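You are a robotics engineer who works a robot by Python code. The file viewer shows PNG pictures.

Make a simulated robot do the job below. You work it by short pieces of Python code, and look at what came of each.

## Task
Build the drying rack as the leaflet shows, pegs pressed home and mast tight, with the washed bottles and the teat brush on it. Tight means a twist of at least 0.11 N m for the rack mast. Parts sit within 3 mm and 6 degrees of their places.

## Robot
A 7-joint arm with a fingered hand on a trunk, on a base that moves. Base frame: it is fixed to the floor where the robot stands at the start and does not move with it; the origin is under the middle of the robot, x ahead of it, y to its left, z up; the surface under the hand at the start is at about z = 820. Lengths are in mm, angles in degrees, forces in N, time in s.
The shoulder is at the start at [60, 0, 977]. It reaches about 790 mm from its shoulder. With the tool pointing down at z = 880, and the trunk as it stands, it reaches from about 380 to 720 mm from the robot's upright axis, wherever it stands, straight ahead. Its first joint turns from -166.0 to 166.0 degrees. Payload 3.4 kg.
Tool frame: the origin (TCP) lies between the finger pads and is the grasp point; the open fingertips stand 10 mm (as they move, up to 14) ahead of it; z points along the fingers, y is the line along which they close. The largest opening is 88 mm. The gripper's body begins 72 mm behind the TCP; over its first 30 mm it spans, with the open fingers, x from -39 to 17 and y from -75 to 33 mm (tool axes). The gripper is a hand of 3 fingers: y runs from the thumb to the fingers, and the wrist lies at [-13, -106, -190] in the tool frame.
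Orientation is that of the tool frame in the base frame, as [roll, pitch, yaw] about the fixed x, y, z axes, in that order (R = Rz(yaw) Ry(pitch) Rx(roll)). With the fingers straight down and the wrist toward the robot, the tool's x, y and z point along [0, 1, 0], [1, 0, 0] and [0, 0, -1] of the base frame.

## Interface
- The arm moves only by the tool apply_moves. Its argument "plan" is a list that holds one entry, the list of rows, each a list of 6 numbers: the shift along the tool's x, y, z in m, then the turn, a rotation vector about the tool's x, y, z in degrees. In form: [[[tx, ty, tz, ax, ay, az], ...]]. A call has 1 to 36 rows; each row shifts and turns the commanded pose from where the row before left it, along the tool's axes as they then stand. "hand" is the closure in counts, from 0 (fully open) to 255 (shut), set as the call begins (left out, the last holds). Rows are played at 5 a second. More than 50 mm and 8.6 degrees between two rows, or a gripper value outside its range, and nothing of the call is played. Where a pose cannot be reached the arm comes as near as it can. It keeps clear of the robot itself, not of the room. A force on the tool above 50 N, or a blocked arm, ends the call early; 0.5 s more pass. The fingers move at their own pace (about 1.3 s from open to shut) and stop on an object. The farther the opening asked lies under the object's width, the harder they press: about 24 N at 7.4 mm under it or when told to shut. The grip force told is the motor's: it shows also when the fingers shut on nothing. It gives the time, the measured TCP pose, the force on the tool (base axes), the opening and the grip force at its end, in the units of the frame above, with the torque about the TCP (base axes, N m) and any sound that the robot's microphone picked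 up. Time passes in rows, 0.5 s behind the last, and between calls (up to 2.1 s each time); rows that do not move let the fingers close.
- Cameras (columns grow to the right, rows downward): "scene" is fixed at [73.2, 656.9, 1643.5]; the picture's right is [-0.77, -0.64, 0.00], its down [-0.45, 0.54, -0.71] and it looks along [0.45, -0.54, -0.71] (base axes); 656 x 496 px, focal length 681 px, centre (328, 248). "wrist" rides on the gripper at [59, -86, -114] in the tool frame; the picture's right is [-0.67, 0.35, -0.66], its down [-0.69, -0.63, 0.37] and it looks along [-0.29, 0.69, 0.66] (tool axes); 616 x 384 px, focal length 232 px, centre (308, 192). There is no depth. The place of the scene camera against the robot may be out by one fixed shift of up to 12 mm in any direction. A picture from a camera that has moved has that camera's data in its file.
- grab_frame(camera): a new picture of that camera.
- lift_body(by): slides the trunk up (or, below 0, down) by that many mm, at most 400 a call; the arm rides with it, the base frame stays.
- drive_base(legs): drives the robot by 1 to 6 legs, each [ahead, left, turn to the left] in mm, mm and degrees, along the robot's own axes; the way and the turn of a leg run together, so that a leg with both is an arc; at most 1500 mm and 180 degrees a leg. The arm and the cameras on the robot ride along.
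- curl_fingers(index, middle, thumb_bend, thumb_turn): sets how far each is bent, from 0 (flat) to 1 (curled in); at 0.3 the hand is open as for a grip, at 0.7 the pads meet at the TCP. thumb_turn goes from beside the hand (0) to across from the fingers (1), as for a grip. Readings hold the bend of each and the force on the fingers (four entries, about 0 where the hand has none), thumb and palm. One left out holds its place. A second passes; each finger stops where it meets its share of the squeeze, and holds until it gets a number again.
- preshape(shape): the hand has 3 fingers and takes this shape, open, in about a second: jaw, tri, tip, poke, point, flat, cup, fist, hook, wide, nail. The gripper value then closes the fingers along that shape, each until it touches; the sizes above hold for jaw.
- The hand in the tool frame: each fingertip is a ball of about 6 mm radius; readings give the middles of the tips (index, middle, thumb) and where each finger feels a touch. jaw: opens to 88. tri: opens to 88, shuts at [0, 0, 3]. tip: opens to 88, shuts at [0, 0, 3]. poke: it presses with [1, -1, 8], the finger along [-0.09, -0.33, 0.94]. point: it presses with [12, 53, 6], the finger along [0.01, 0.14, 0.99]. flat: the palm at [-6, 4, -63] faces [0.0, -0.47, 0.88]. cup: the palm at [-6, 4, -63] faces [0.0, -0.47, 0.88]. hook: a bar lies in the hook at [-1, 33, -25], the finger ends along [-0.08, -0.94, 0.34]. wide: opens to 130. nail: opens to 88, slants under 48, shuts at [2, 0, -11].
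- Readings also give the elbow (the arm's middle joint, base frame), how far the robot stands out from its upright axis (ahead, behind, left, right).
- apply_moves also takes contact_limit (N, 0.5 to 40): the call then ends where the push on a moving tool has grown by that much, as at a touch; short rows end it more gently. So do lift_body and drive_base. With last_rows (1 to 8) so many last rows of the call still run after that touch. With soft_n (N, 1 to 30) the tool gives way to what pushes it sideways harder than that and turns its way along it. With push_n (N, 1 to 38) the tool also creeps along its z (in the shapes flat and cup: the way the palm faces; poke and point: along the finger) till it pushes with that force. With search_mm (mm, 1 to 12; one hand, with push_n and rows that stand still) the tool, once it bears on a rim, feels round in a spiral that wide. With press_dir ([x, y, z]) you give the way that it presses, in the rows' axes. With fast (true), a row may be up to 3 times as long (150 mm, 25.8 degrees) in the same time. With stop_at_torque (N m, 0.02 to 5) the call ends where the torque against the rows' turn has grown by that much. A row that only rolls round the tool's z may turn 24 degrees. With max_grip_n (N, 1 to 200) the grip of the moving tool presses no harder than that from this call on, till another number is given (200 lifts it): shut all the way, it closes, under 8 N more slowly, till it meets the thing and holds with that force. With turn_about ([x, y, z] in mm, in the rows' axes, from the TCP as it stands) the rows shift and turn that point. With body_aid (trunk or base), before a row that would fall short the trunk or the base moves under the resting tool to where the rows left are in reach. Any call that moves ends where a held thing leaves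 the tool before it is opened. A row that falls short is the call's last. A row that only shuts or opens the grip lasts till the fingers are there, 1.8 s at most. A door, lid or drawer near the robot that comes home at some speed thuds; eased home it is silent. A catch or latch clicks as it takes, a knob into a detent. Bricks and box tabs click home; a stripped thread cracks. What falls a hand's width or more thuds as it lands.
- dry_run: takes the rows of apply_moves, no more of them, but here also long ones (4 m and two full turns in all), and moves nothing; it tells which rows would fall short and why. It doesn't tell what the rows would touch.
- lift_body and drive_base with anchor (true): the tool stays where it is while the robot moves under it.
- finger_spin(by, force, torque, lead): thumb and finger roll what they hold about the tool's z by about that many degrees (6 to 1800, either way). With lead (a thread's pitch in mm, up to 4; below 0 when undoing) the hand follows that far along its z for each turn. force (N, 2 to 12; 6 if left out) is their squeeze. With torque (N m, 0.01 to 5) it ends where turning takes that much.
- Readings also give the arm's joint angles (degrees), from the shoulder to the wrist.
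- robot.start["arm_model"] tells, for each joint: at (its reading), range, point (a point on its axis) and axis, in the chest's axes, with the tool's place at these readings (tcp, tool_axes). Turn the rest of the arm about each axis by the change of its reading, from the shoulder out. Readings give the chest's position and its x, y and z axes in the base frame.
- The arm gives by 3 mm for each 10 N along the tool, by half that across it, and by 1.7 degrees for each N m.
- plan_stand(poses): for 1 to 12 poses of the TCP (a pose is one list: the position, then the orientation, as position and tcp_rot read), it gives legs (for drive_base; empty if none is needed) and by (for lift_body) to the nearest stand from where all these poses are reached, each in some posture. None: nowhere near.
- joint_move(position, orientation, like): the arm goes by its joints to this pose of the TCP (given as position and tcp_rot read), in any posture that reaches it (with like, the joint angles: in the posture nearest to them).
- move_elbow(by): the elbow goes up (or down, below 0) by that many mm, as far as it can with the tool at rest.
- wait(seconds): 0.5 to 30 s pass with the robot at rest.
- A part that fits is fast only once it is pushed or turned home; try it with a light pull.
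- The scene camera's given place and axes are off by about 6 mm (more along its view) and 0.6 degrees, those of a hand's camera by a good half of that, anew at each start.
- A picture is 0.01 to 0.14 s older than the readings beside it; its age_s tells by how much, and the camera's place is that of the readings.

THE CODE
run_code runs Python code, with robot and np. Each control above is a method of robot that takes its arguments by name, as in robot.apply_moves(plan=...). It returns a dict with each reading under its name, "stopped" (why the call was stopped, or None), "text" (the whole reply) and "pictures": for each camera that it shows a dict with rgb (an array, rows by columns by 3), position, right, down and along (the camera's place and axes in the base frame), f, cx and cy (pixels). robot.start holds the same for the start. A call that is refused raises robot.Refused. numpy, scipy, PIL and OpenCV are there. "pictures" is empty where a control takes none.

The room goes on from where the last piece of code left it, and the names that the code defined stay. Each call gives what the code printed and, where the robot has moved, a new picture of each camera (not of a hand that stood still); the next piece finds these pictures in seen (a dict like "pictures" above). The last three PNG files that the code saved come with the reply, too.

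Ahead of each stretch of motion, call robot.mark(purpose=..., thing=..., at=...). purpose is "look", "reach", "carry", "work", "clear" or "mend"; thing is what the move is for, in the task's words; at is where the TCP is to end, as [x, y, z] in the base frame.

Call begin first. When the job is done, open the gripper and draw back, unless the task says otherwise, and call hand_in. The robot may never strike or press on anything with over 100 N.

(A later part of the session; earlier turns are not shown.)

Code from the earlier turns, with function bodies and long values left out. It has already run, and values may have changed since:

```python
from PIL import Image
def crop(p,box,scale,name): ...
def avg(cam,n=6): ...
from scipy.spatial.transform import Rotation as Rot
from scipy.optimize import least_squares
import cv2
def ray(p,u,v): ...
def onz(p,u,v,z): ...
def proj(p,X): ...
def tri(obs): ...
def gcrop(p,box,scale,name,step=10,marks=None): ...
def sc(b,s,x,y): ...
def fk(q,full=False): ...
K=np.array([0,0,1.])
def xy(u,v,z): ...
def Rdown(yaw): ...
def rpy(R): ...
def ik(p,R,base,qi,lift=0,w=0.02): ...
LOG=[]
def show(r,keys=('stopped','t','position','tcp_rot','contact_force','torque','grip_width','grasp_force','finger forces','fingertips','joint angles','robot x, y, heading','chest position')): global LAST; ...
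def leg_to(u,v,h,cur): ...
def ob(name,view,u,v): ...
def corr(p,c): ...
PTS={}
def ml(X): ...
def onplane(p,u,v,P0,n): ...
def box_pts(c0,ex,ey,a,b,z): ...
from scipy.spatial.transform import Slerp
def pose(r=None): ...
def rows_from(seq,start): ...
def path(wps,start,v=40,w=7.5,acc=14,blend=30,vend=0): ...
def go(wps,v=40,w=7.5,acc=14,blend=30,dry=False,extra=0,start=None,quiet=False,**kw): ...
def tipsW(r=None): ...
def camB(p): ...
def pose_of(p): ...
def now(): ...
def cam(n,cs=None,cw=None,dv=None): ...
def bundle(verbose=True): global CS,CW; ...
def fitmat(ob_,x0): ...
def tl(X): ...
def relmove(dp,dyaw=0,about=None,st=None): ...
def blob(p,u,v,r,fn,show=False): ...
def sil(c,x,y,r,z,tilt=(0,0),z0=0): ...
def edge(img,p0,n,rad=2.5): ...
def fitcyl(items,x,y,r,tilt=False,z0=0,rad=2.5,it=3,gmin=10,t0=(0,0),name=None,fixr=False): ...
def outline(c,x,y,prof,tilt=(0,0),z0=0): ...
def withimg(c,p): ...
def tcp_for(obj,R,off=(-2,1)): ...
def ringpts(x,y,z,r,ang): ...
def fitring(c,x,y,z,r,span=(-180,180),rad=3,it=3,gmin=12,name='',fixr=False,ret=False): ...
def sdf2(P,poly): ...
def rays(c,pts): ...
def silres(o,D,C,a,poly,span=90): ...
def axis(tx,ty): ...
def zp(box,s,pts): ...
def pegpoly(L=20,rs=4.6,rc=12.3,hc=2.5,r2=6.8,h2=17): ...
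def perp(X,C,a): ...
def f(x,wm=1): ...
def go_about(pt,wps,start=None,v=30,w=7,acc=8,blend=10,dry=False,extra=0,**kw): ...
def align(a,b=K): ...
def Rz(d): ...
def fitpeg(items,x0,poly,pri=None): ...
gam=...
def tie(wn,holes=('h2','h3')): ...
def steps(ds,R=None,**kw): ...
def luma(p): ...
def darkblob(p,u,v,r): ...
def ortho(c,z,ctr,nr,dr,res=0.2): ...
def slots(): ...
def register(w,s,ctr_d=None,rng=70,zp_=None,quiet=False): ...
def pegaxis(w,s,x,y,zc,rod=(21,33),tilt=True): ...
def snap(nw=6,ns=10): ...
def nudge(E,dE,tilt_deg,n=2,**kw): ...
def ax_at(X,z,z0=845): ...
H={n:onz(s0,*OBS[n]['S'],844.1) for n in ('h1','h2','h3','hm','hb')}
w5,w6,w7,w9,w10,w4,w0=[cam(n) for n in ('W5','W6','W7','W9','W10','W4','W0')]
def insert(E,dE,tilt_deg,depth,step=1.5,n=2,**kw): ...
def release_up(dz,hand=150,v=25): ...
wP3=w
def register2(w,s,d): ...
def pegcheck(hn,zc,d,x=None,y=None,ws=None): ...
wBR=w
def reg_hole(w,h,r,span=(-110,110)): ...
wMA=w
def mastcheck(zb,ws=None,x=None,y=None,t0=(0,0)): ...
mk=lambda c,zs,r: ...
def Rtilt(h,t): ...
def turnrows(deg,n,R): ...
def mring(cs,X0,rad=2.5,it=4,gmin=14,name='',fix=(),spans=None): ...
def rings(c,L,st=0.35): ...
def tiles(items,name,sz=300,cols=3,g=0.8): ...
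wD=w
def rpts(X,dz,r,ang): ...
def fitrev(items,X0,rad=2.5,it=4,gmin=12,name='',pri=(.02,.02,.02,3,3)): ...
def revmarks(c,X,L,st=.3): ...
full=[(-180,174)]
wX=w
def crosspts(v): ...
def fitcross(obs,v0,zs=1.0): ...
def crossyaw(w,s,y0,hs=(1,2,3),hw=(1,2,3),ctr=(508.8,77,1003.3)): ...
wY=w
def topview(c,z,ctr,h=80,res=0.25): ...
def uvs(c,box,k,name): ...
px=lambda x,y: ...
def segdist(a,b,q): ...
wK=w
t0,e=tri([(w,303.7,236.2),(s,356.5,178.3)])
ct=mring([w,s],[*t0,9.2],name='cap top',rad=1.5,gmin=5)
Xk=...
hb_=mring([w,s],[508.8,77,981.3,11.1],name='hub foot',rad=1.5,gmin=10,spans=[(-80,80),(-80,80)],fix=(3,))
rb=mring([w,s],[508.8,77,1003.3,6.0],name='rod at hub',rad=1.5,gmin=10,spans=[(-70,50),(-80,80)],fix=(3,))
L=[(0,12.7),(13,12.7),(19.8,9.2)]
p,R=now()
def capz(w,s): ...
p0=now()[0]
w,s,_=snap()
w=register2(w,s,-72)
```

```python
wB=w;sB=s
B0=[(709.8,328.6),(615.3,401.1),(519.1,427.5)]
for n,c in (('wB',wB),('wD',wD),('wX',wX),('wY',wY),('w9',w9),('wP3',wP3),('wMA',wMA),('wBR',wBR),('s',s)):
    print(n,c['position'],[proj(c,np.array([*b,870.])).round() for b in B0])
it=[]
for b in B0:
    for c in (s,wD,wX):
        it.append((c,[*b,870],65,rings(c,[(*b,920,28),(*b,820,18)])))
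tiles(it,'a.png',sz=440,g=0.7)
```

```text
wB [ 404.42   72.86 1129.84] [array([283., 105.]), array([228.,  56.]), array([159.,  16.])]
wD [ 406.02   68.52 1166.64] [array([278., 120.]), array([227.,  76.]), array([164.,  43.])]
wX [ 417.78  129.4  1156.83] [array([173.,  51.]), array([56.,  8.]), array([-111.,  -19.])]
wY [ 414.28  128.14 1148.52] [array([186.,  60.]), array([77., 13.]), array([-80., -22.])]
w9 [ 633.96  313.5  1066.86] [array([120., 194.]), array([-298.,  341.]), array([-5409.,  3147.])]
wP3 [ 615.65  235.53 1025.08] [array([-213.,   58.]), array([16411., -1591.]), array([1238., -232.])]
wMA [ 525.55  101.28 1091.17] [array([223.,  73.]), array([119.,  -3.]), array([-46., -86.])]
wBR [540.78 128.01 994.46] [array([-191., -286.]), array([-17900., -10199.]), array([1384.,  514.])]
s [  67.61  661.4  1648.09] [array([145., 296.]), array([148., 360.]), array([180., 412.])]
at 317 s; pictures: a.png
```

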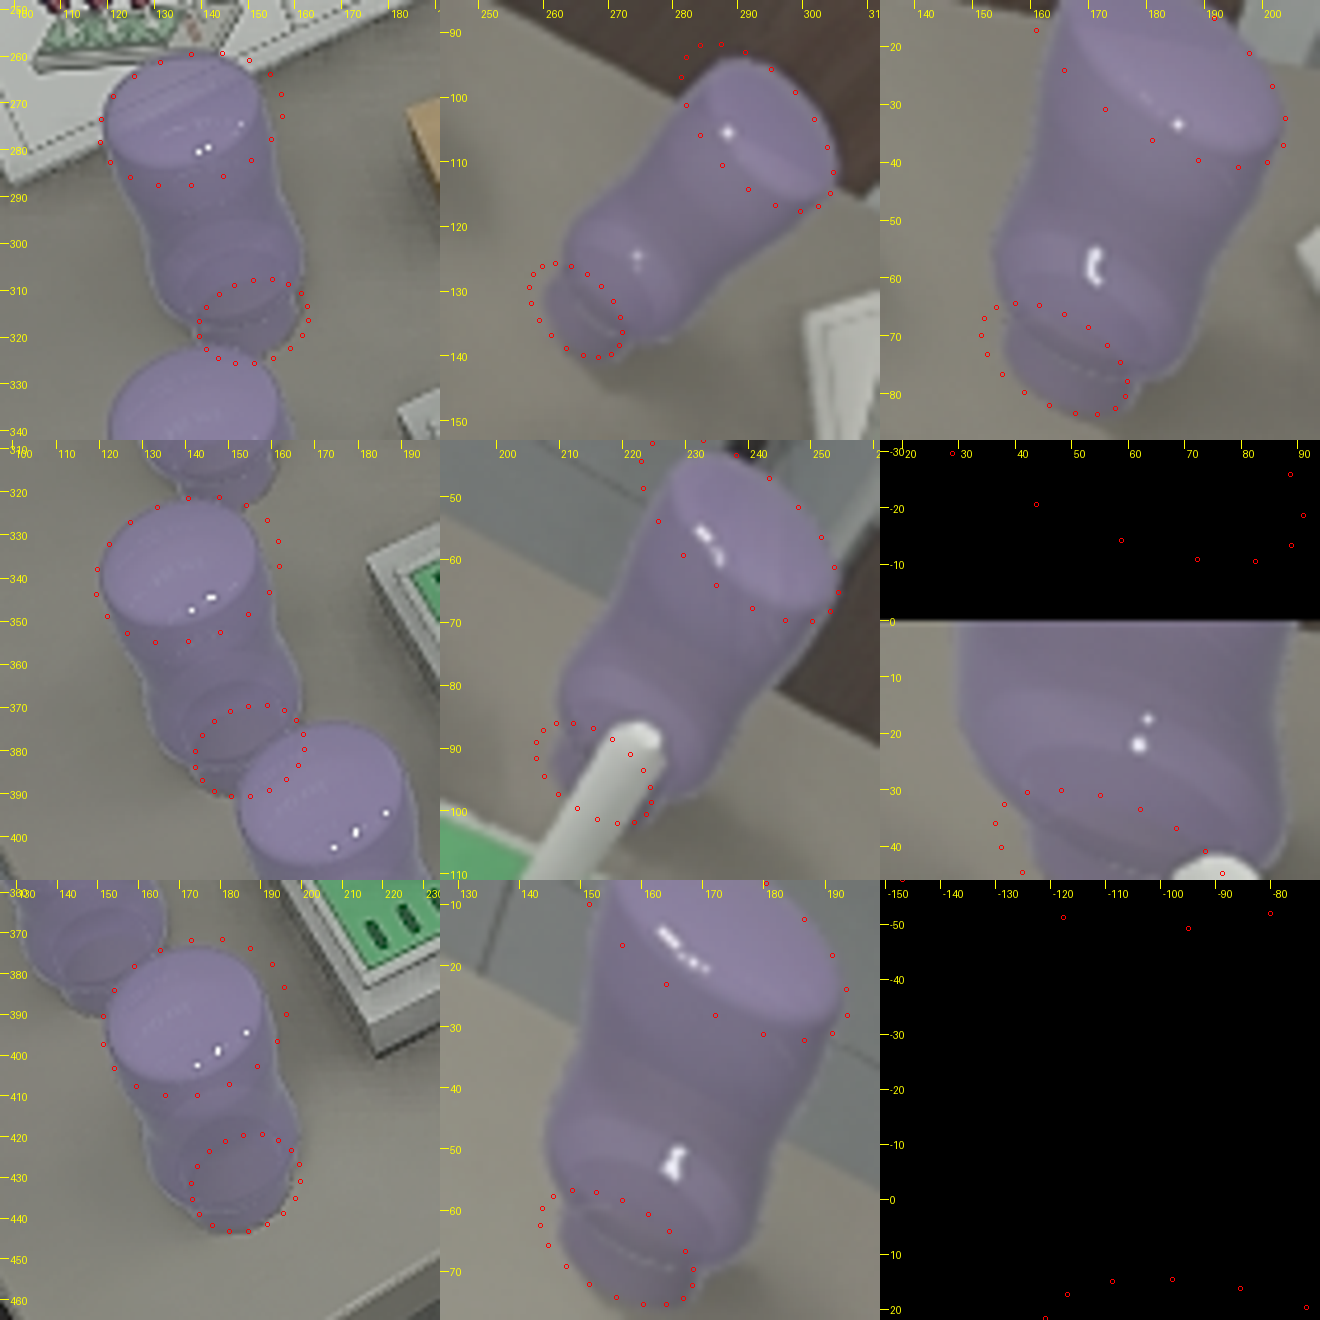

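```python
from scipy.ndimage import gaussian_filter
def purple(c):
    i=c['rgb'].astype(float);return gaussian_filter((i[...,2]+i[...,0]*0.5-1.5*i[...,1])/(i[...,1]+10),0.6)
def contour_pts(c,thr=0.13,up=4):
    m=cv2.resize(purple(c).astype(np.float32),None,fx=up,fy=up,interpolation=cv2.INTER_LINEAR)
    cs_,_=cv2.findContours((m>thr).astype(np.uint8),cv2.RETR_LIST,cv2.CHAIN_APPROX_NONE)
    P=np.concatenate([k[::5,0] for k in cs_ if len(k)>100]).astype(float);P=(P+0.5)/up
    hh,ww=c['rgb'].shape[:2];return P[(P[:,0]>2)&(P[:,0]<ww-2)&(P[:,1]>2)&(P[:,1]<hh-2)]
def rays(c,P):
    D=np.array([ray(c,u,v_)[1] for u,v_ in P]);return np.array(c['position']),D
def sildist(o,D,base,prof,tilt=(0,0)):
    hz=np.linspace(0,prof[-1][0],103);rr=np.interp(hz,prof[:,0],prof[:,1])
    a=np.array([tilt[0],tilt[1],1.]);a/=np.linalg.norm(a)
    t=(hz[None]+(base-o)@a)/(D@a)[:,None];Q=o+t[...,None]*D[:,None]-base-hz[None,:,None]*a
    dd=np.linalg.norm(Q,axis=2)-rr;i=dd.argmin(1);n=np.arange(len(D));q=Q[n,i]/np.linalg.norm(Q[n,i],axis=1)[:,None]
    return dd[n,i]*np.abs(D@a)/np.sqrt((D@a)**2+((D*q).sum(1))**2)
pu=purple(s);print(pu[395,170],pu[420,180],pu[440,150]);pu=purple(wD);print(pu[45,165],pu[20,175],pu[50,120])
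kz=np.array([0,12,14,24,32,45,60,75,90,97,100.]);r0=np.array([16.5,16.5,17,24,25,23,22,23.5,25,25,23.5])
views=[s,wD,wB,wK,wX,wY]
RR=[rays(c,contour_pts(c,0.11)) for c in views]
x=np.r_[np.array(B0).ravel(),r0,100]
for thr in (5,3,1.5):
    prof=np.c_[kz*x[-1]/100,x[6:-1]];sel=[]
    for o,D in RR:
        dd=np.array([sildist(o,D,np.r_[x[2*k:2*k+2],819.6],prof) for k in range(3)]);kk=np.abs(dd).argmin(0);ok=np.abs(dd).min(0)<thr
        for k in range(3):
            if (ok&(kk==k)).sum()>5: sel.append((o,D[ok&(kk==k)],k))
    f=lambda v:np.concatenate([sildist(o,D,np.r_[v[2*k:2*k+2],819.6],np.c_[kz*v[-1]/100,v[6:-1]]) for o,D,k in sel]+[(v[6:-1]-r0)*0.3])
    res=least_squares(f,x,loss='soft_l1',f_scale=0.5,diff_step=1e-4,max_nfev=25);x=res.x;print(x,np.sqrt(np.mean(res.fun**2)),len(res.fun))
BP=np.c_[kz*x[-1]/100,x[6:-1]];BB=x[:6].reshape(3,2)
it=[(c,[*b,870],65,outline(c,*b,[(819.6+z,r_) for z,r_ in BP])+rings(c,[(*b,819.6+BP[-1,0],BP[-1,1]),(*b,819.6,BP[0,1])])) for c in (s,wD) for b in BB]
tiles(it,'a.png',sz=440,g=0.7)
for nm in ('h1','h2','h3'):
    mring([s,wD,wX],[*(H[nm][:2]+[0.3,-1.3]),847.5,15],name='collar '+nm,rad=2,spans=[(-100,100)]*3)
gcrop(gam(wX,0.8),(50,30,200,240),5,'b.png')
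```

```text
0.3888832125652635 0.30315975258997 -0.08284033521414645
0.2586412019649355 0.3726462682089199 -0.08986219494516291
[714.57 328.49 618.93 401.45 521.95 428.85  16.9   13.12  18.96  23.63  23.09  21.3   21.35  23.7   24.07  24.49  23.33 102.69] 0.7722476314332526 1726
[714.71 328.52 618.91 401.34 521.95 428.85  16.91  13.23  19.34  23.62  23.06  21.25  21.42  23.75  24.1   24.41  22.83 103.49] 0.6197489731102888 1780
[714.76 328.53 618.92 401.32 521.97 428.86  17.01  13.08  19.44  23.62  23.07  21.25  21.42  23.75  24.03  24.39  22.83 103.43] 0.5429344808679245 1728
collar h1 [559.06 303.65 850.29  12.47] n [26, 26, 26] rms 0.28
collar h2 [536.7  234.86 851.08  12.46] n [26, 26, 26] rms 0.22
collar h3 [514.52 166.11 850.53  12.36] n [26, 26, 26] rms 0.19
at 317 s; pictures: a.png, b.png
```

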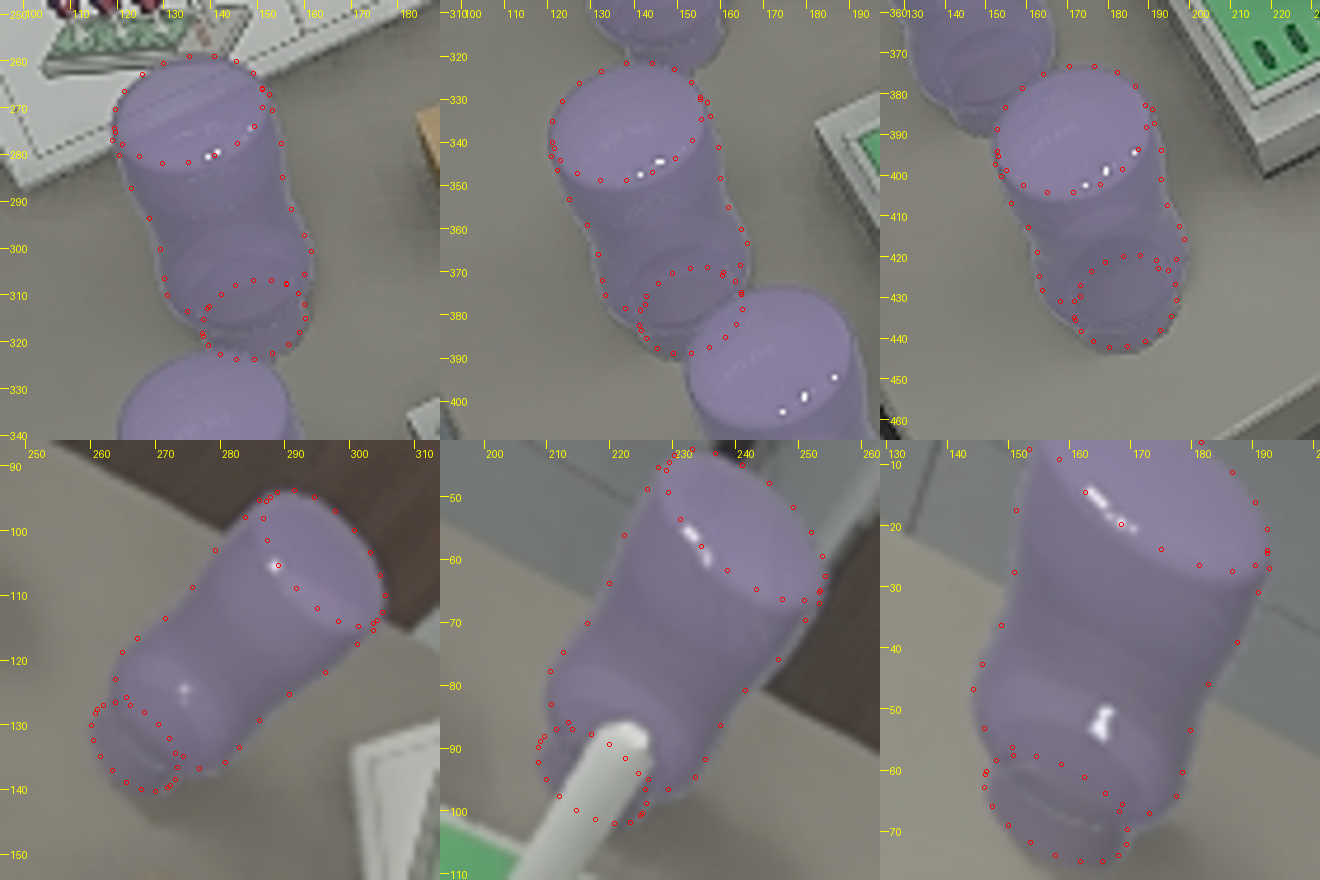

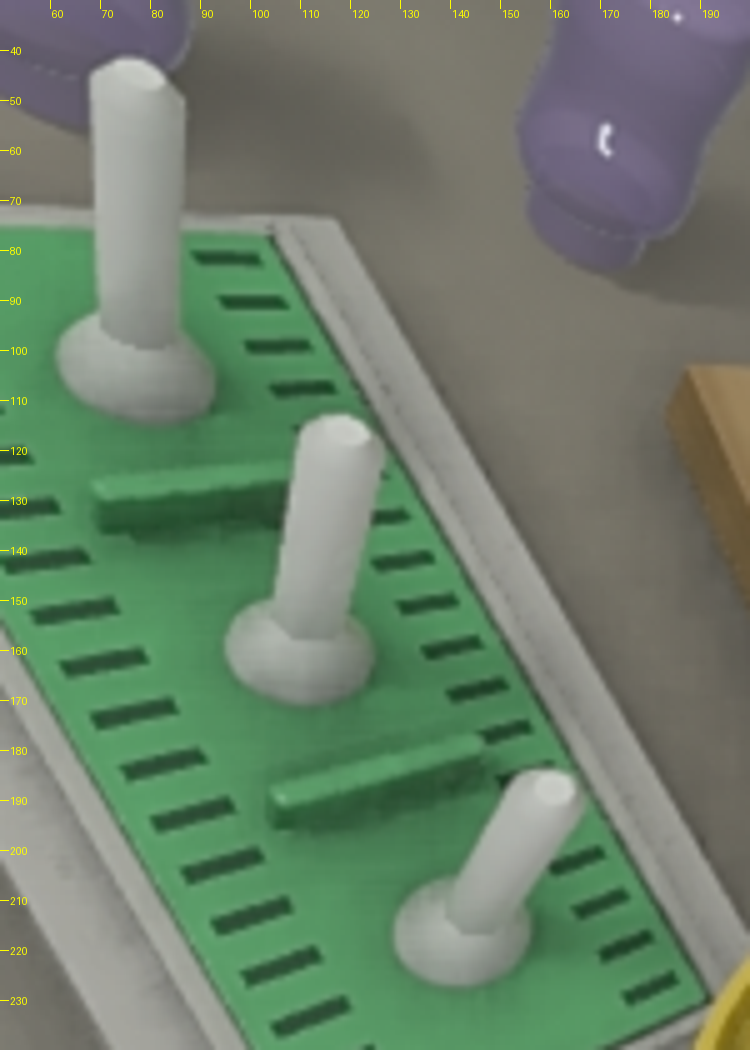

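```python
BP[1,1]=17;
PG=np.array([[559.1,303.7],[536.7,234.9],[514.5,166.1]])
Rb=Rdown(-18);BOFF=(-1.5,0)
def fitbottle(cams,base,tilt=(0,0),fixz=0.7,free_tilt=True,name='',thrs=(7,4,2,1.5)):
    RR=[rays(c,contour_pts(c,0.11)) for c in cams];x0=np.r_[base,tilt];x=x0.copy()
    for thr in thrs:
        sel=[(o,D[np.abs(sildist(o,D,x[:3],BP,x[3:]))<thr]) for o,D in RR]
        f=lambda v:np.concatenate([sildist(o,D,v[:3],BP,v[3:]) for o,D in sel if len(D)]+[[(v[2]-x0[2])/fixz*3],(v[3:]-x0[3:])*(10 if free_tilt else 5000)])
        r=least_squares(f,x,loss='soft_l1',f_scale=0.5,x_scale=[1,1,1,.01,.01],max_nfev=30);x=r.x
    print(name,x[:3],'tilt',np.degrees(x[3:]),'n',[len(D) for o,D in sel],'rms %.2f'%np.sqrt(np.mean(r.fun**2)));return x
def botmarks(c,x): return outline(c,x[0],x[1],[(x[2]+z,r_) for z,r_ in BP],x[3:],x[2])+revmarks(c,x,[(0,17),tuple(BP[-1])],.4)
st=now();p,R=st
Bg=tcp_for(BB[0]+[-0.5,1.5],Rb,BOFF)
wps=[(np.array([560,140,1052.]),Rdown(22)),(Bg+K*975,Rb),(Bg+K*905,Rb)]
txt=robot.dry_run(plan=[rows_from(path([(p+K*30,R)]+wps,st),st)])['text'];print(txt)
if 'every row' in txt:
    robot.mark(purpose='clear',thing='green cap',at=list(map(float,p+K*30)))
    release_up(30,hand=150)
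    robot.mark(purpose='reach',thing='first bottle',at=list(map(float,Bg+K*905)))
    r=go(wps,start=now(),v=42,acc=11,blend=30,hand=50)
    w,s,_=snap();p,R=now();print(p,Bg,'cross yaw',crossyaw(s,s,27)[1])
    xb=fitbottle([w],np.r_[BB[0]+[-0.5,1.5],819.6],free_tilt=False,name='bottle');print('in tool',R.T@(np.r_[xb[:2],p[2]]-p))
    tiles([(c,[*BB[0],880],80,botmarks(c,xb)) for c in (w,s)],'a.png',sz=700,cols=2)
```

```text
every row is in reach
fingertips at the last pose, as now bent (base frame): [[729.0, 331.0, 899.0], [726.0, 317.0, 899.0], [700.0, 336.0, 900.0]]
t: 320.2 | position: [507.8, 80.0, 1042.3] | tcp_rot: [179.6, 0.5, 128.1] | contact_force: [-0.2, 0.1, -0.4] | torque: [0.01, 0.01, -0.01] | grip_width: 35.2 | grasp_force: 0.1 | finger forces: [0.0, 0.1, 0.1, 0.1, 0.0, 0.0] | fingertips: [[5.0, 24.0, 3.9], [-9.0, 23.8, 2.7], [-0.5, -24.6, 2.4]] | joint angles: [3.5, 16.4, -32.4, 79.7, 46.2, 85.4, -90.6] | joints allow a turn about the tool's z of: [180.0, -40.0] | robot x, y, heading: [74.4, 300.6, -14.2] | chest position: [73.8, 304.0, 976.0]
t: 324.0 | position: [715.0, 329.6, 904.3] | tcp_rot: [-179.8, 0.1, 72.0] | contact_force: [0.6, -0.7, 0.2] | torque: [0.02, 0.0, -0.01] | grip_width: 70.9 | grasp_force: 0.0 | finger forces: [0.1, 0.1, 0.0, 0.0, 0.0, 0.0] | fingertips: [[5.0, 41.1, 4.1], [-9.2, 40.9, 3.3], [0.2, -41.7, 2.6]] | joint angles: [-44.1, 39.7, -35.0, 74.5, 10.2, 37.2, 19.9] | joints allow a turn about the tool's z of: [50.0, -80.0] | robot x, y, heading: [74.4, 300.6, -14.2] | chest position: [74.2, 304.6, 975.7]
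   rows 14 err [ 0.28 -1.85 -0.7 ]
[714.44 329.1  904.33] [714.72 331.45   0.  ] cross yaw 28.77760180956945
bottle [712.43 326.72 819.5 ] tilt [0. 0.] n [156] rms 0.47
in tool [-2.88 -1.18  0.01]
at 324 s; pictures: scene, wrist, a.png
```

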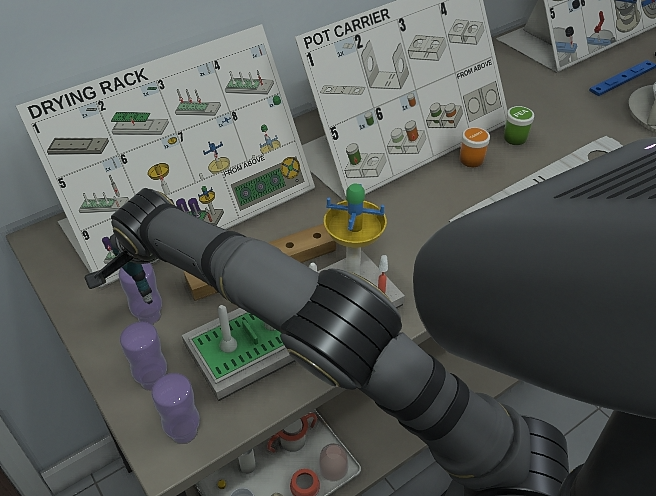

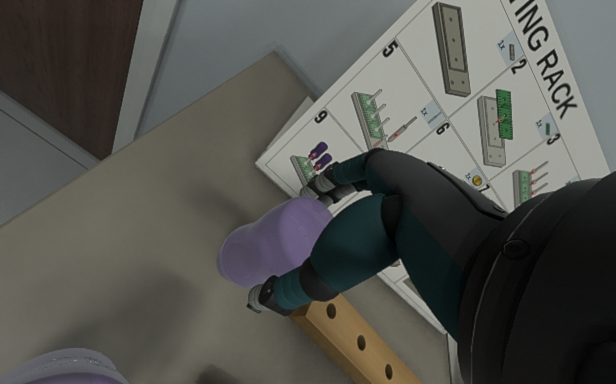

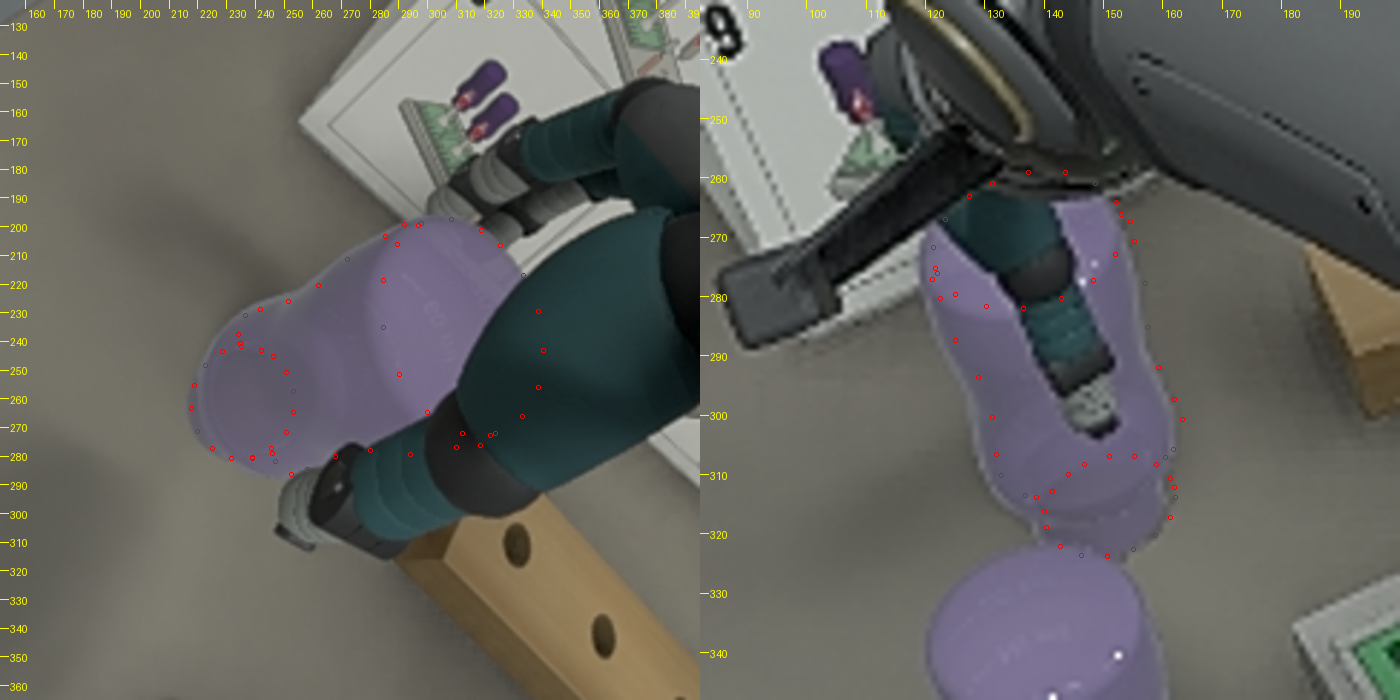

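```python
def pick_carry(k,peg,dxy,name,hand=139,ztr=1048):
    global zB
    r=steps([[dxy[0],dxy[1],0]]+[[0,0,0]]*4,hand=hand)
    st=now();p,R=st;zB=p[2]-819.6
    if not(r['grasp_force']>3 and 38<r['grip_width']<50): print('no grip');return None
    G=tcp_for(PG[peg]+[-0.5,1.2],Rb,BOFF)
    robot.mark(purpose='carry',thing=name,at=[float(G[0]),float(G[1]),float(847+zB)])
    u=(G-p)*[1,1,0];L=np.linalg.norm(u);u/=L
    wps=[(p+K*50,R),((p+u*25)*[1,1,0]+K*ztr,Rb),(G+K*ztr,Rb),(G+K*(940+zB),Rb)]
    txt=robot.dry_run(plan=[rows_from(path(wps+[(G+K*(847+zB),Rb)],st),st)])['text']
    if 'every row' not in txt: print(txt);return None
    r=go(wps,start=st,v=38,acc=9,blend=22)
    return r
def bottlecheck(peg,d):
    w,s,_=snap();p,R=now();wr=dict(w)
    try: w=register2(w,s,d)
    except Exception as e: print('no registration',e)
    sh=w['position']-wr['position']
    x=fitbottle([w,s],p+sh+R@np.array([*BOFF,zB]),name='bottle')
    X=fitcyl([(w,860,895),(s,860,895)],*PG[peg],6,name='peg',fixr=True)
    print('mouth - peg',x[:2]-PG[peg],'grip point - peg',x[:2]+x[3:]*zB-PG[peg])
    tiles([(c,[*PG[peg],(x[2]+950)/2-10],105,botmarks(c,x)+rings(c,[(*PG[peg],850.5,12.5)])) for c in (w,s)],'a.png',sz=700,cols=2)
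    return w,s,x
r=pick_carry(0,2,(-1.6,-1.0),'first bottle')
if r: w,s,xb=bottlecheck(2,-72)
```

```text
t: 325.6 | position: [713.9, 328.8, 902.6] | tcp_rot: [-179.8, 0.1, 72.0] | contact_force: [0.7, 0.6, 0.1] | mean force: [0.02, -0.07, 0.2] | torque: [-0.02, 0.04, 0.0] | grip_width: 39.5 | grasp_force: 4.0 | finger forces: [5.2, 4.1, 0.0, 0.1, 9.4, 0.0] | fingertips: [[5.8, 26.6, 3.1], [-9.9, 25.9, 4.6], [-0.2, -27.2, 2.9]] | touch: [[4.4, 23.4, 4.4], [-8.7, 22.5, 4.1], [-0.1, -22.8, 3.1]] | joint angles: [-44.3, 39.3, -35.0, 75.3, 10.0, 36.8, 19.9] | joints allow a turn about the tool's z of: [50.0, -80.0] | robot x, y, heading: [74.4, 300.6, -14.2] | chest position: [74.2, 304.6, 975.7]
t: 329.8 | position: [513.8, 168.7, 1023.6] | tcp_rot: [-179.9, 0.1, 72.0] | contact_force: [-0.4, 0.0, -0.3] | torque: [-0.02, -0.01, -0.03] | grip_width: 41.7 | grasp_force: 5.5 | finger forces: [2.7, 2.8, 0.1, 0.1, 5.3, 0.1] | fingertips: [[5.9, 27.5, 2.7], [-9.8, 26.0, 2.6], [0.3, -27.0, 2.3]] | touch: [[3.5, 23.2, 3.7], [-9.2, 21.9, 3.7], [0.1, -23.2, 2.0]] | joint angles: [-46.8, -16.7, -44.1, 111.7, -19.9, 44.6, 13.5] | joints allow a turn about the tool's z of: [130.0, -130.0] | robot x, y, heading: [74.4, 300.6, -14.2] | chest position: [73.7, 304.2, 975.5]
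   rows 15 err [-0.66 -0.03  0.34]
coarse [0.62 1.11 0.  ] 0.98
registered on 12 slots [-0.05  0.1   0.06 -0.   -0.01  0.  ] rms px 0.06
registered on 12 slots [ 0.02  0.01  0.03  0.   -0.01  0.  ] rms px 0.06
bottle [514.55 168.28 940.23] tilt [-0.15 -2.27] n [153, 93] rms 0.58
peg [514.09 167.2    6.  ] tilt [0. 0.] n 68 rms 0.76
mouth - peg [0.05 2.18] grip point - peg [-0.17 -1.13]
at 330 s; pictures: scene, wrist, a.png
```

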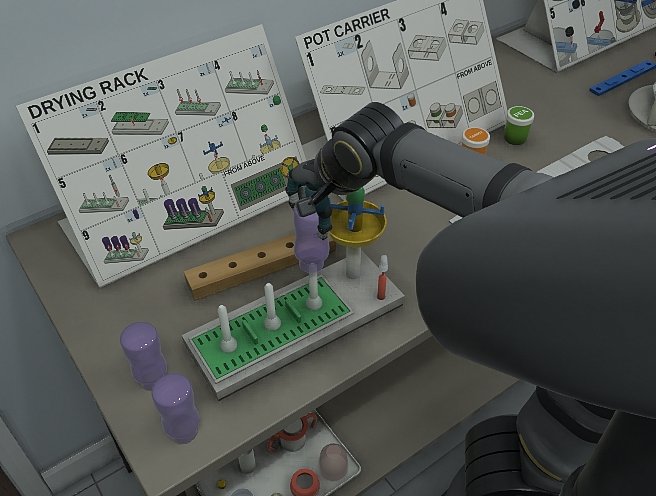

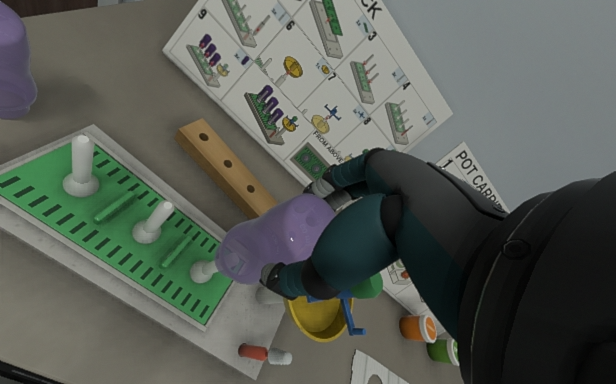

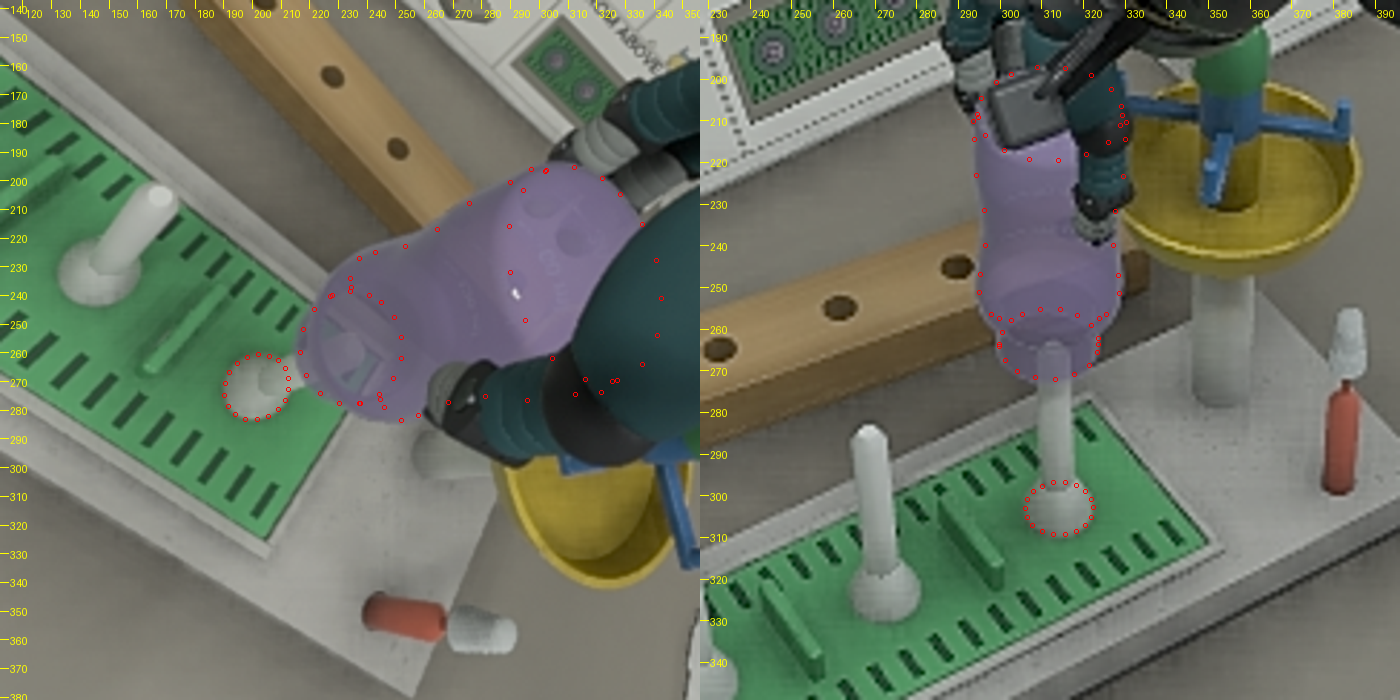

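```python
def lower_bottle(x,peg,g=0.8):
    st=now();p0,R0=st
    Rn=align(axis(*(g*np.degrees(x[3:]))))@R0
    gp=x[:2]+x[3:]*zB;mouth=gp-(1-g)*x[3:]*zB
    d=PG[peg]-(0.5*gp+0.5*mouth)
    tot=x[2]-847
    dz=np.r_[np.linspace(5,tot-8,int(np.ceil((tot-8)/5))),tot-4.5,tot-2,tot-0.5,tot+1,tot+2.5,tot+4]
    sl=Slerp([0,1],Rot.from_matrix(np.array([R0,Rn])))
    seq=[(p0+np.r_[d*min(1,(i+1)/3),-z],sl(min(1,(i+1)/3)).as_matrix()) for i,z in enumerate(dz)]
    r=robot.apply_moves(plan=[rows_from(seq,st)],contact_limit=3);show(r)
    p=now()[0];print('moved',p-p0,'mouth z',x[2]+p[2]-p0[2]);return r
r=lower_bottle(xb,2)
w,s,xb2=bottlecheck(2,-72)
```

```text
t: 334.8 | position: [515.2, 171.6, 933.4] | tcp_rot: [179.6, 1.5, 72.1] | contact_force: [-0.3, -0.5, 0.8] | torque: [-0.04, -0.03, 0.0] | grip_width: 41.5 | grasp_force: 5.3 | finger forces: [2.5, 3.2, 0.0, 0.0, 5.5, 0.0] | fingertips: [[4.5, 26.7, 4.5], [-9.8, 26.0, 2.6], [0.3, -27.0, 2.3]] | touch: [[3.5, 23.0, 3.9], [-9.3, 21.5, 3.7], [-0.5, -23.6, 3.0]] | joint angles: [-44.5, -10.0, -45.6, 124.6, -20.1, 26.1, 15.4] | joints allow a turn about the tool's z of: [170.0, 0.0] | robot x, y, heading: [74.4, 300.6, -14.2] | chest position: [73.6, 304.2, 975.4] | stopped in row 22: the force on the tool changed by as much as was asked; the commanded pose now lies on the row's line, as far along as the tool got
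moved [  1.38   1.62 -90.12] mouth z 850.1106934185145
coarse [ 0. -0.  0.] 0.97
registered on 10 slots [-0.26  0.39  0.8   0.02 -0.02 -0.05] rms px 0.08
registered on 10 slots [-0.    0.02  0.08  0.01 -0.02 -0.02] rms px 0.07
bottle [517.11 164.92 849.5 ] tilt [-0.04  0.46] n [147, 68] rms 0.59
peg [509.84 170.78   6.  ] tilt [0. 0.] n 16 rms 0.71
mouth - peg [ 2.61 -1.18] grip point - peg [ 2.56 -0.51]
at 335 s; pictures: scene, wrist, a.png
```

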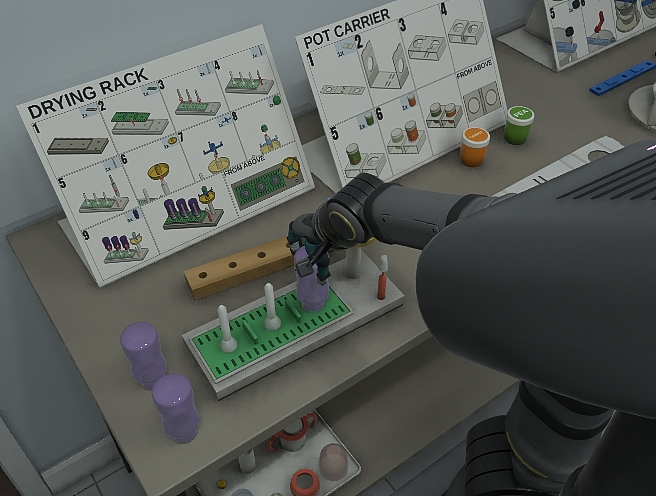

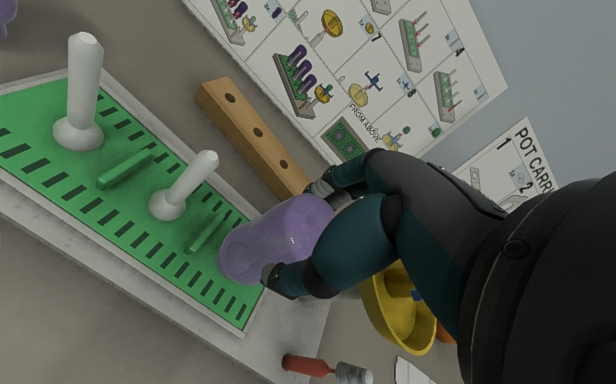

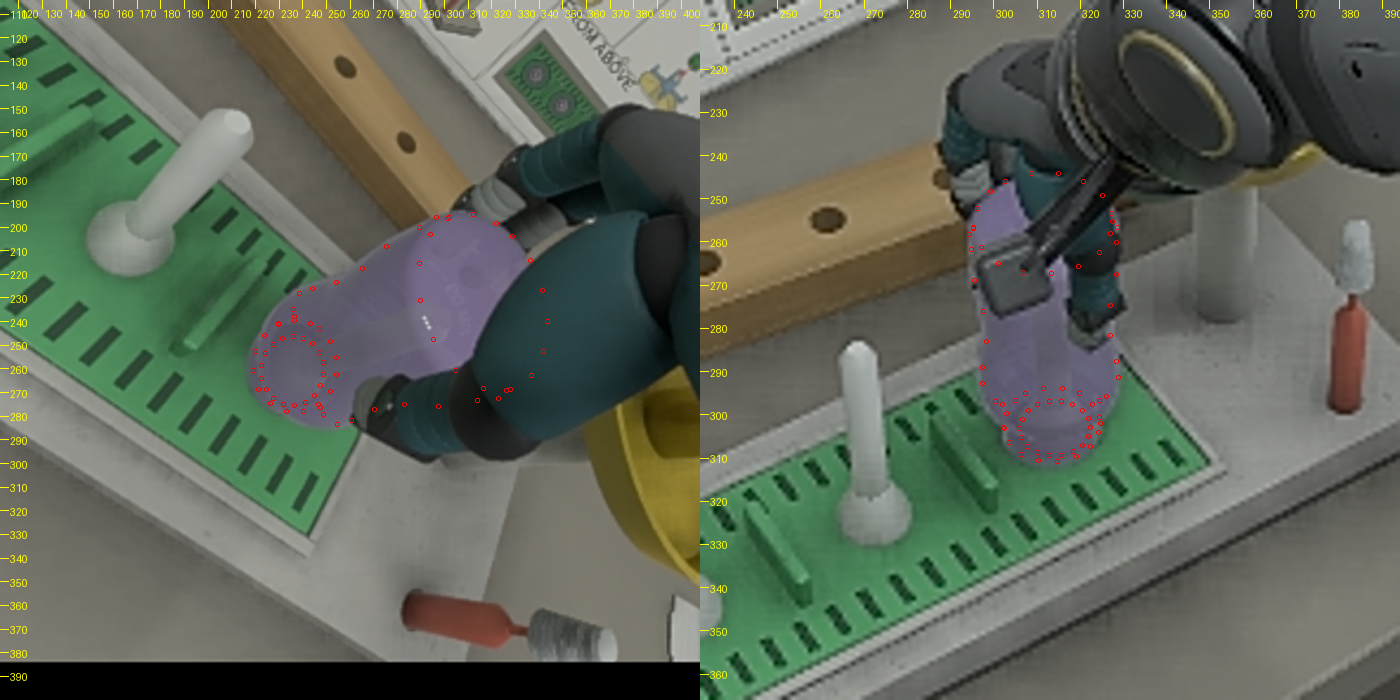

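```python
s=withimg(cam('S'),avg('scene',16))
def neck(c,xy,z): return [q for zz in (z,) for q in proj(c,ringpts(*xy,zz,17.2,np.arange(0,6.28,.25)))]
a=gcrop(gam(s,0.8),(290,280,336,320),18,'a.png',marks=neck(s,PG[2],847))
b=gcrop(gam(s,0.8),(160,410,206,450),18,'a.png',marks=neck(s,BB[2],819.6))
o=Image.new('RGB',(a.width*2,a.height));o.paste(a,(0,0));o.paste(b,(a.width,0));o.save('a.png')
print(fitring(s,*PG[2],847,17.2,span=(-70,70),gmin=6,fixr=True),fitring(s,*BB[2],819.6,17.2,span=(-70,70),gmin=6,fixr=True),PG[2],BB[2])
gcrop(gam(w,0.8),(200,180,340,300),8,'b.png',marks=neck(w,PG[2],847))
print(PTS['Mh1'],[ (l['position'][2],l.get('contact_force')) for l in LOG[-4:]])
```

```text
[517.48 165.45  17.2 ] n 24 rms 0.10
 [519.89 430.82  17.2 ] n 24 rms 0.43
[517.48 165.45  17.2 ] [519.89 430.82  17.2 ] [514.5 166.1] [521.97 428.86]
[558.81 305.51 848.44] [(904.3, [0.6, -0.7, 0.2]), (902.6, [0.7, 0.6, 0.1]), (1023.6, [-0.4, 0.0, -0.3]), (933.4, [-0.3, -0.5, 0.8])]
at 335 s; pictures: a.png, b.png
```

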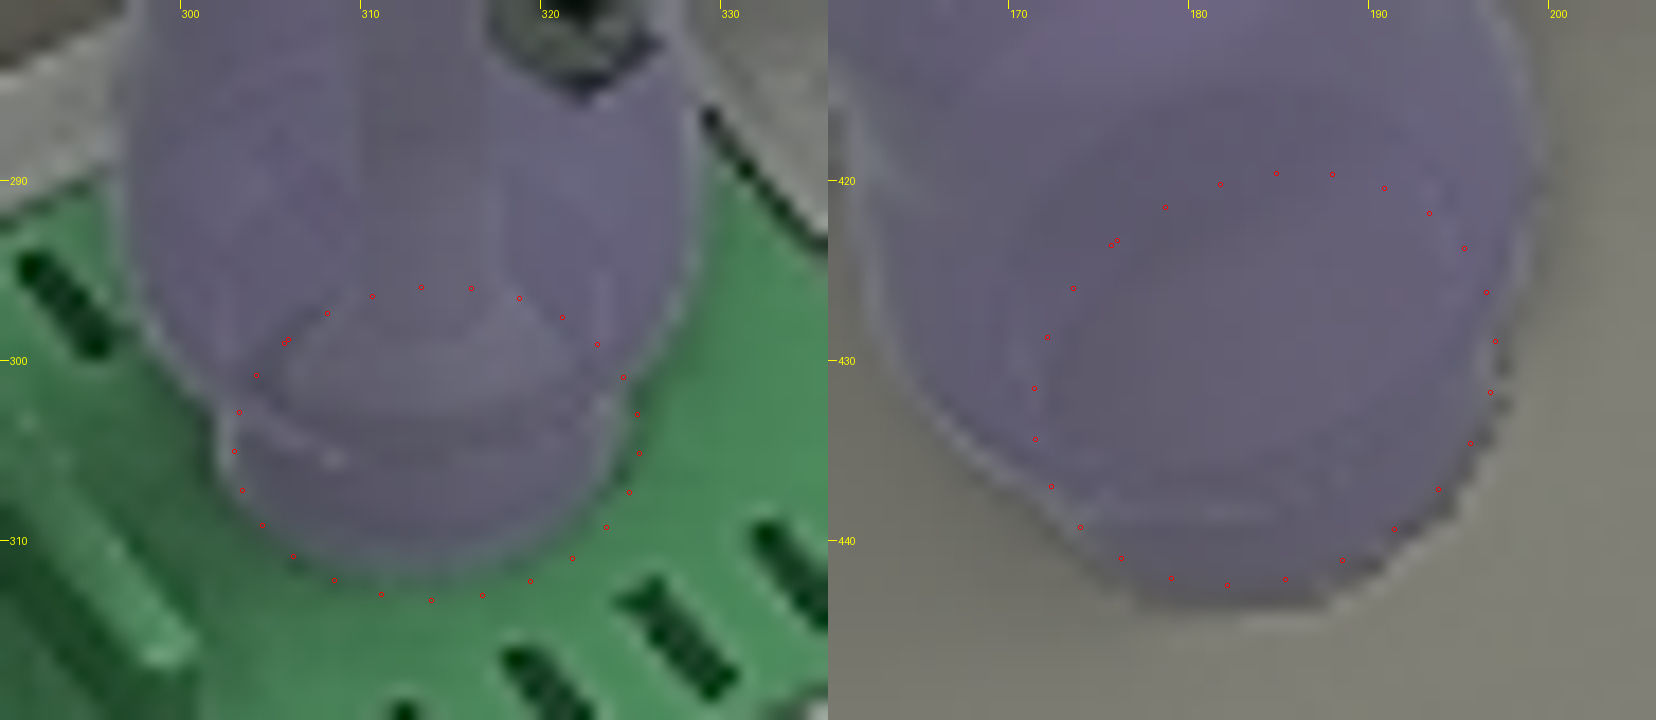

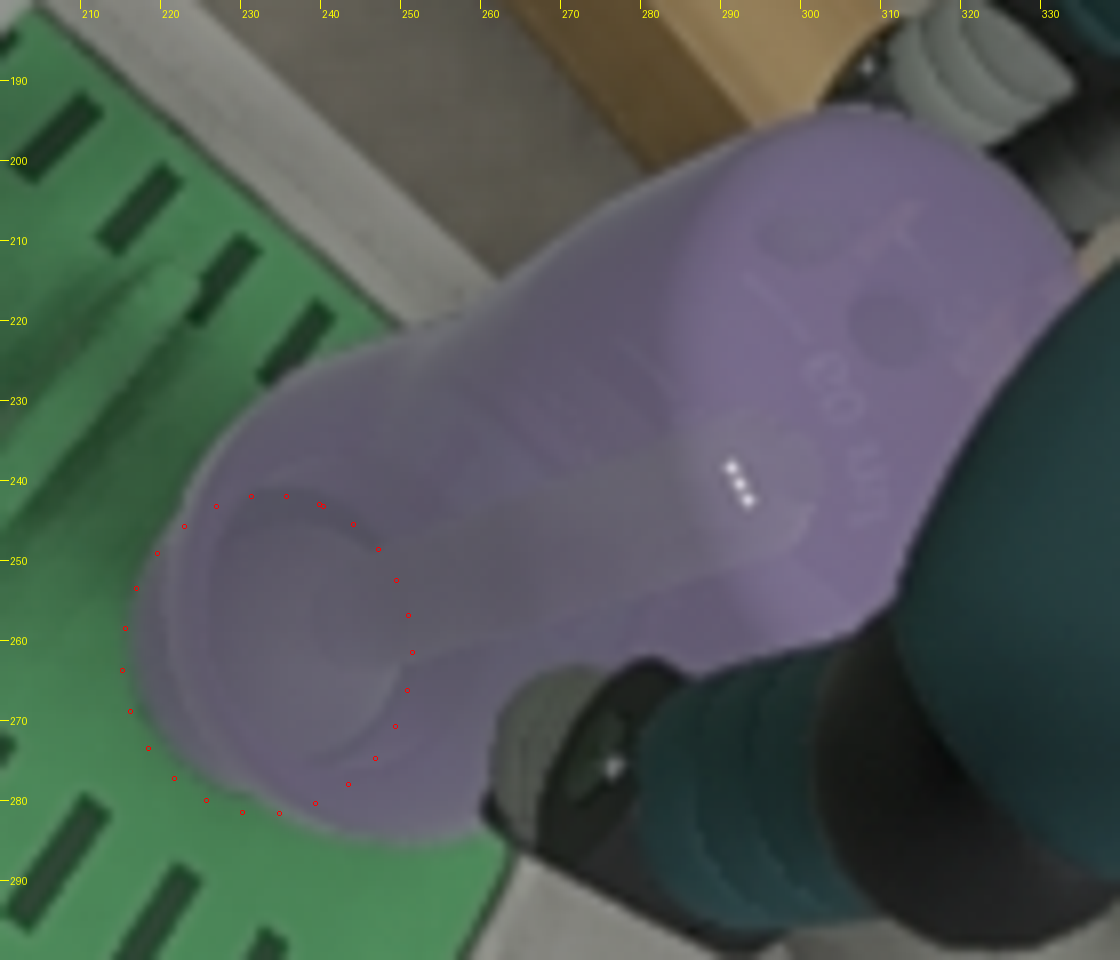

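```python
ZM=848.4
def mouthcheck(peg):
    s=withimg(cam('S'),avg('scene',12))
    X=fitring(s,*PG[peg],ZM,17.2,span=(-70,70),gmin=6,fixr=True,name='mouth');print('mouth - peg',X[:2]-PG[peg])
    u,v_=proj(s,np.r_[PG[peg],ZM+8]).astype(int)
    gcrop(gam(s,0.8),(u-23,v_-22,u+23,v_+18),16,'b.png',marks=neck(s,PG[peg],ZM));return X
p0=now()[0]
r=steps([[-1.0,-0.1,1.2],[-1.3,-0.2,0.3]])
r=steps([[0,0,-1]]*7,contact_limit=2.5)
print(now()[0]-p0)
X=mouthcheck(2)
w,s,xb2=bottlecheck(2,-72)
```

```text
t: 335.5 | position: [513.5, 170.9, 935.1] | tcp_rot: [179.5, 1.5, 72.1] | contact_force: [2.2, -0.2, -0.2] | torque: [-0.01, -0.03, 0.0] | grip_width: 41.5 | grasp_force: 4.8 | finger forces: [2.6, 3.4, 0.0, 0.1, 5.3, 0.0] | fingertips: [[4.5, 26.7, 4.5], [-9.8, 26.0, 2.6], [0.3, -27.0, 2.3]] | touch: [[3.2, 23.7, 4.3], [-8.6, 21.7, 2.7], [-1.3, -22.9, 1.1]] | joint angles: [-43.9, -11.0, -44.8, 125.2, -21.3, 26.4, 16.2] | joints allow a turn about the tool's z of: [170.0, -160.0] | robot x, y, heading: [74.4, 300.6, -14.2] | chest position: [73.7, 304.2, 975.4]
t: 336.9 | position: [512.3, 169.3, 935.8] | tcp_rot: [179.5, 1.5, 72.1] | contact_force: [0.5, -0.6, 0.6] | torque: [-0.03, -0.06, 0.0] | grip_width: 41.4 | grasp_force: 4.8 | finger forces: [2.6, 3.5, 0.0, 0.0, 5.4, 0.2] | fingertips: [[4.5, 26.7, 4.5], [-9.8, 26.0, 2.6], [0.3, -27.0, 2.3]] | touch: [[2.5, 23.3, 4.2], [-9.0, 21.6, 2.6], [-0.8, -22.6, 1.9]] | joint angles: [-43.9, -10.8, -44.8, 125.2, -21.2, 26.2, 16.2] | joints allow a turn about the tool's z of: [170.0, -160.0] | robot x, y, heading: [74.4, 300.6, -14.2] | chest position: [73.6, 304.2, 975.4] | stopped in row 5: the force on the tool changed by as much as was asked; the commanded pose now lies on the row's line, as far along as the tool got
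[-3.53 -0.4   1.44]
mouth [513.73 166.06  17.2 ] n 24 rms 0.16
mouth - peg [-0.77 -0.04]
coarse [-1.59  0.78  0.  ] 0.97
registered on 11 slots [-0.39  0.57  0.97  0.02 -0.03 -0.01] rms px 0.08
registered on 11 slots [ 0.01  0.08  0.07  0.02 -0.01  0.  ] rms px 0.08
bottle [514.47 164.73 850.64] tilt [-0.61  1.55] n [143, 71] rms 0.57
peg [517.82 161.83   6.  ] tilt [0. 0.] n 24 rms 0.74
mouth - peg [-0.03 -1.37] grip point - peg [-0.92  0.89]
at 337 s; pictures: scene, wrist, b.png, a.png
```

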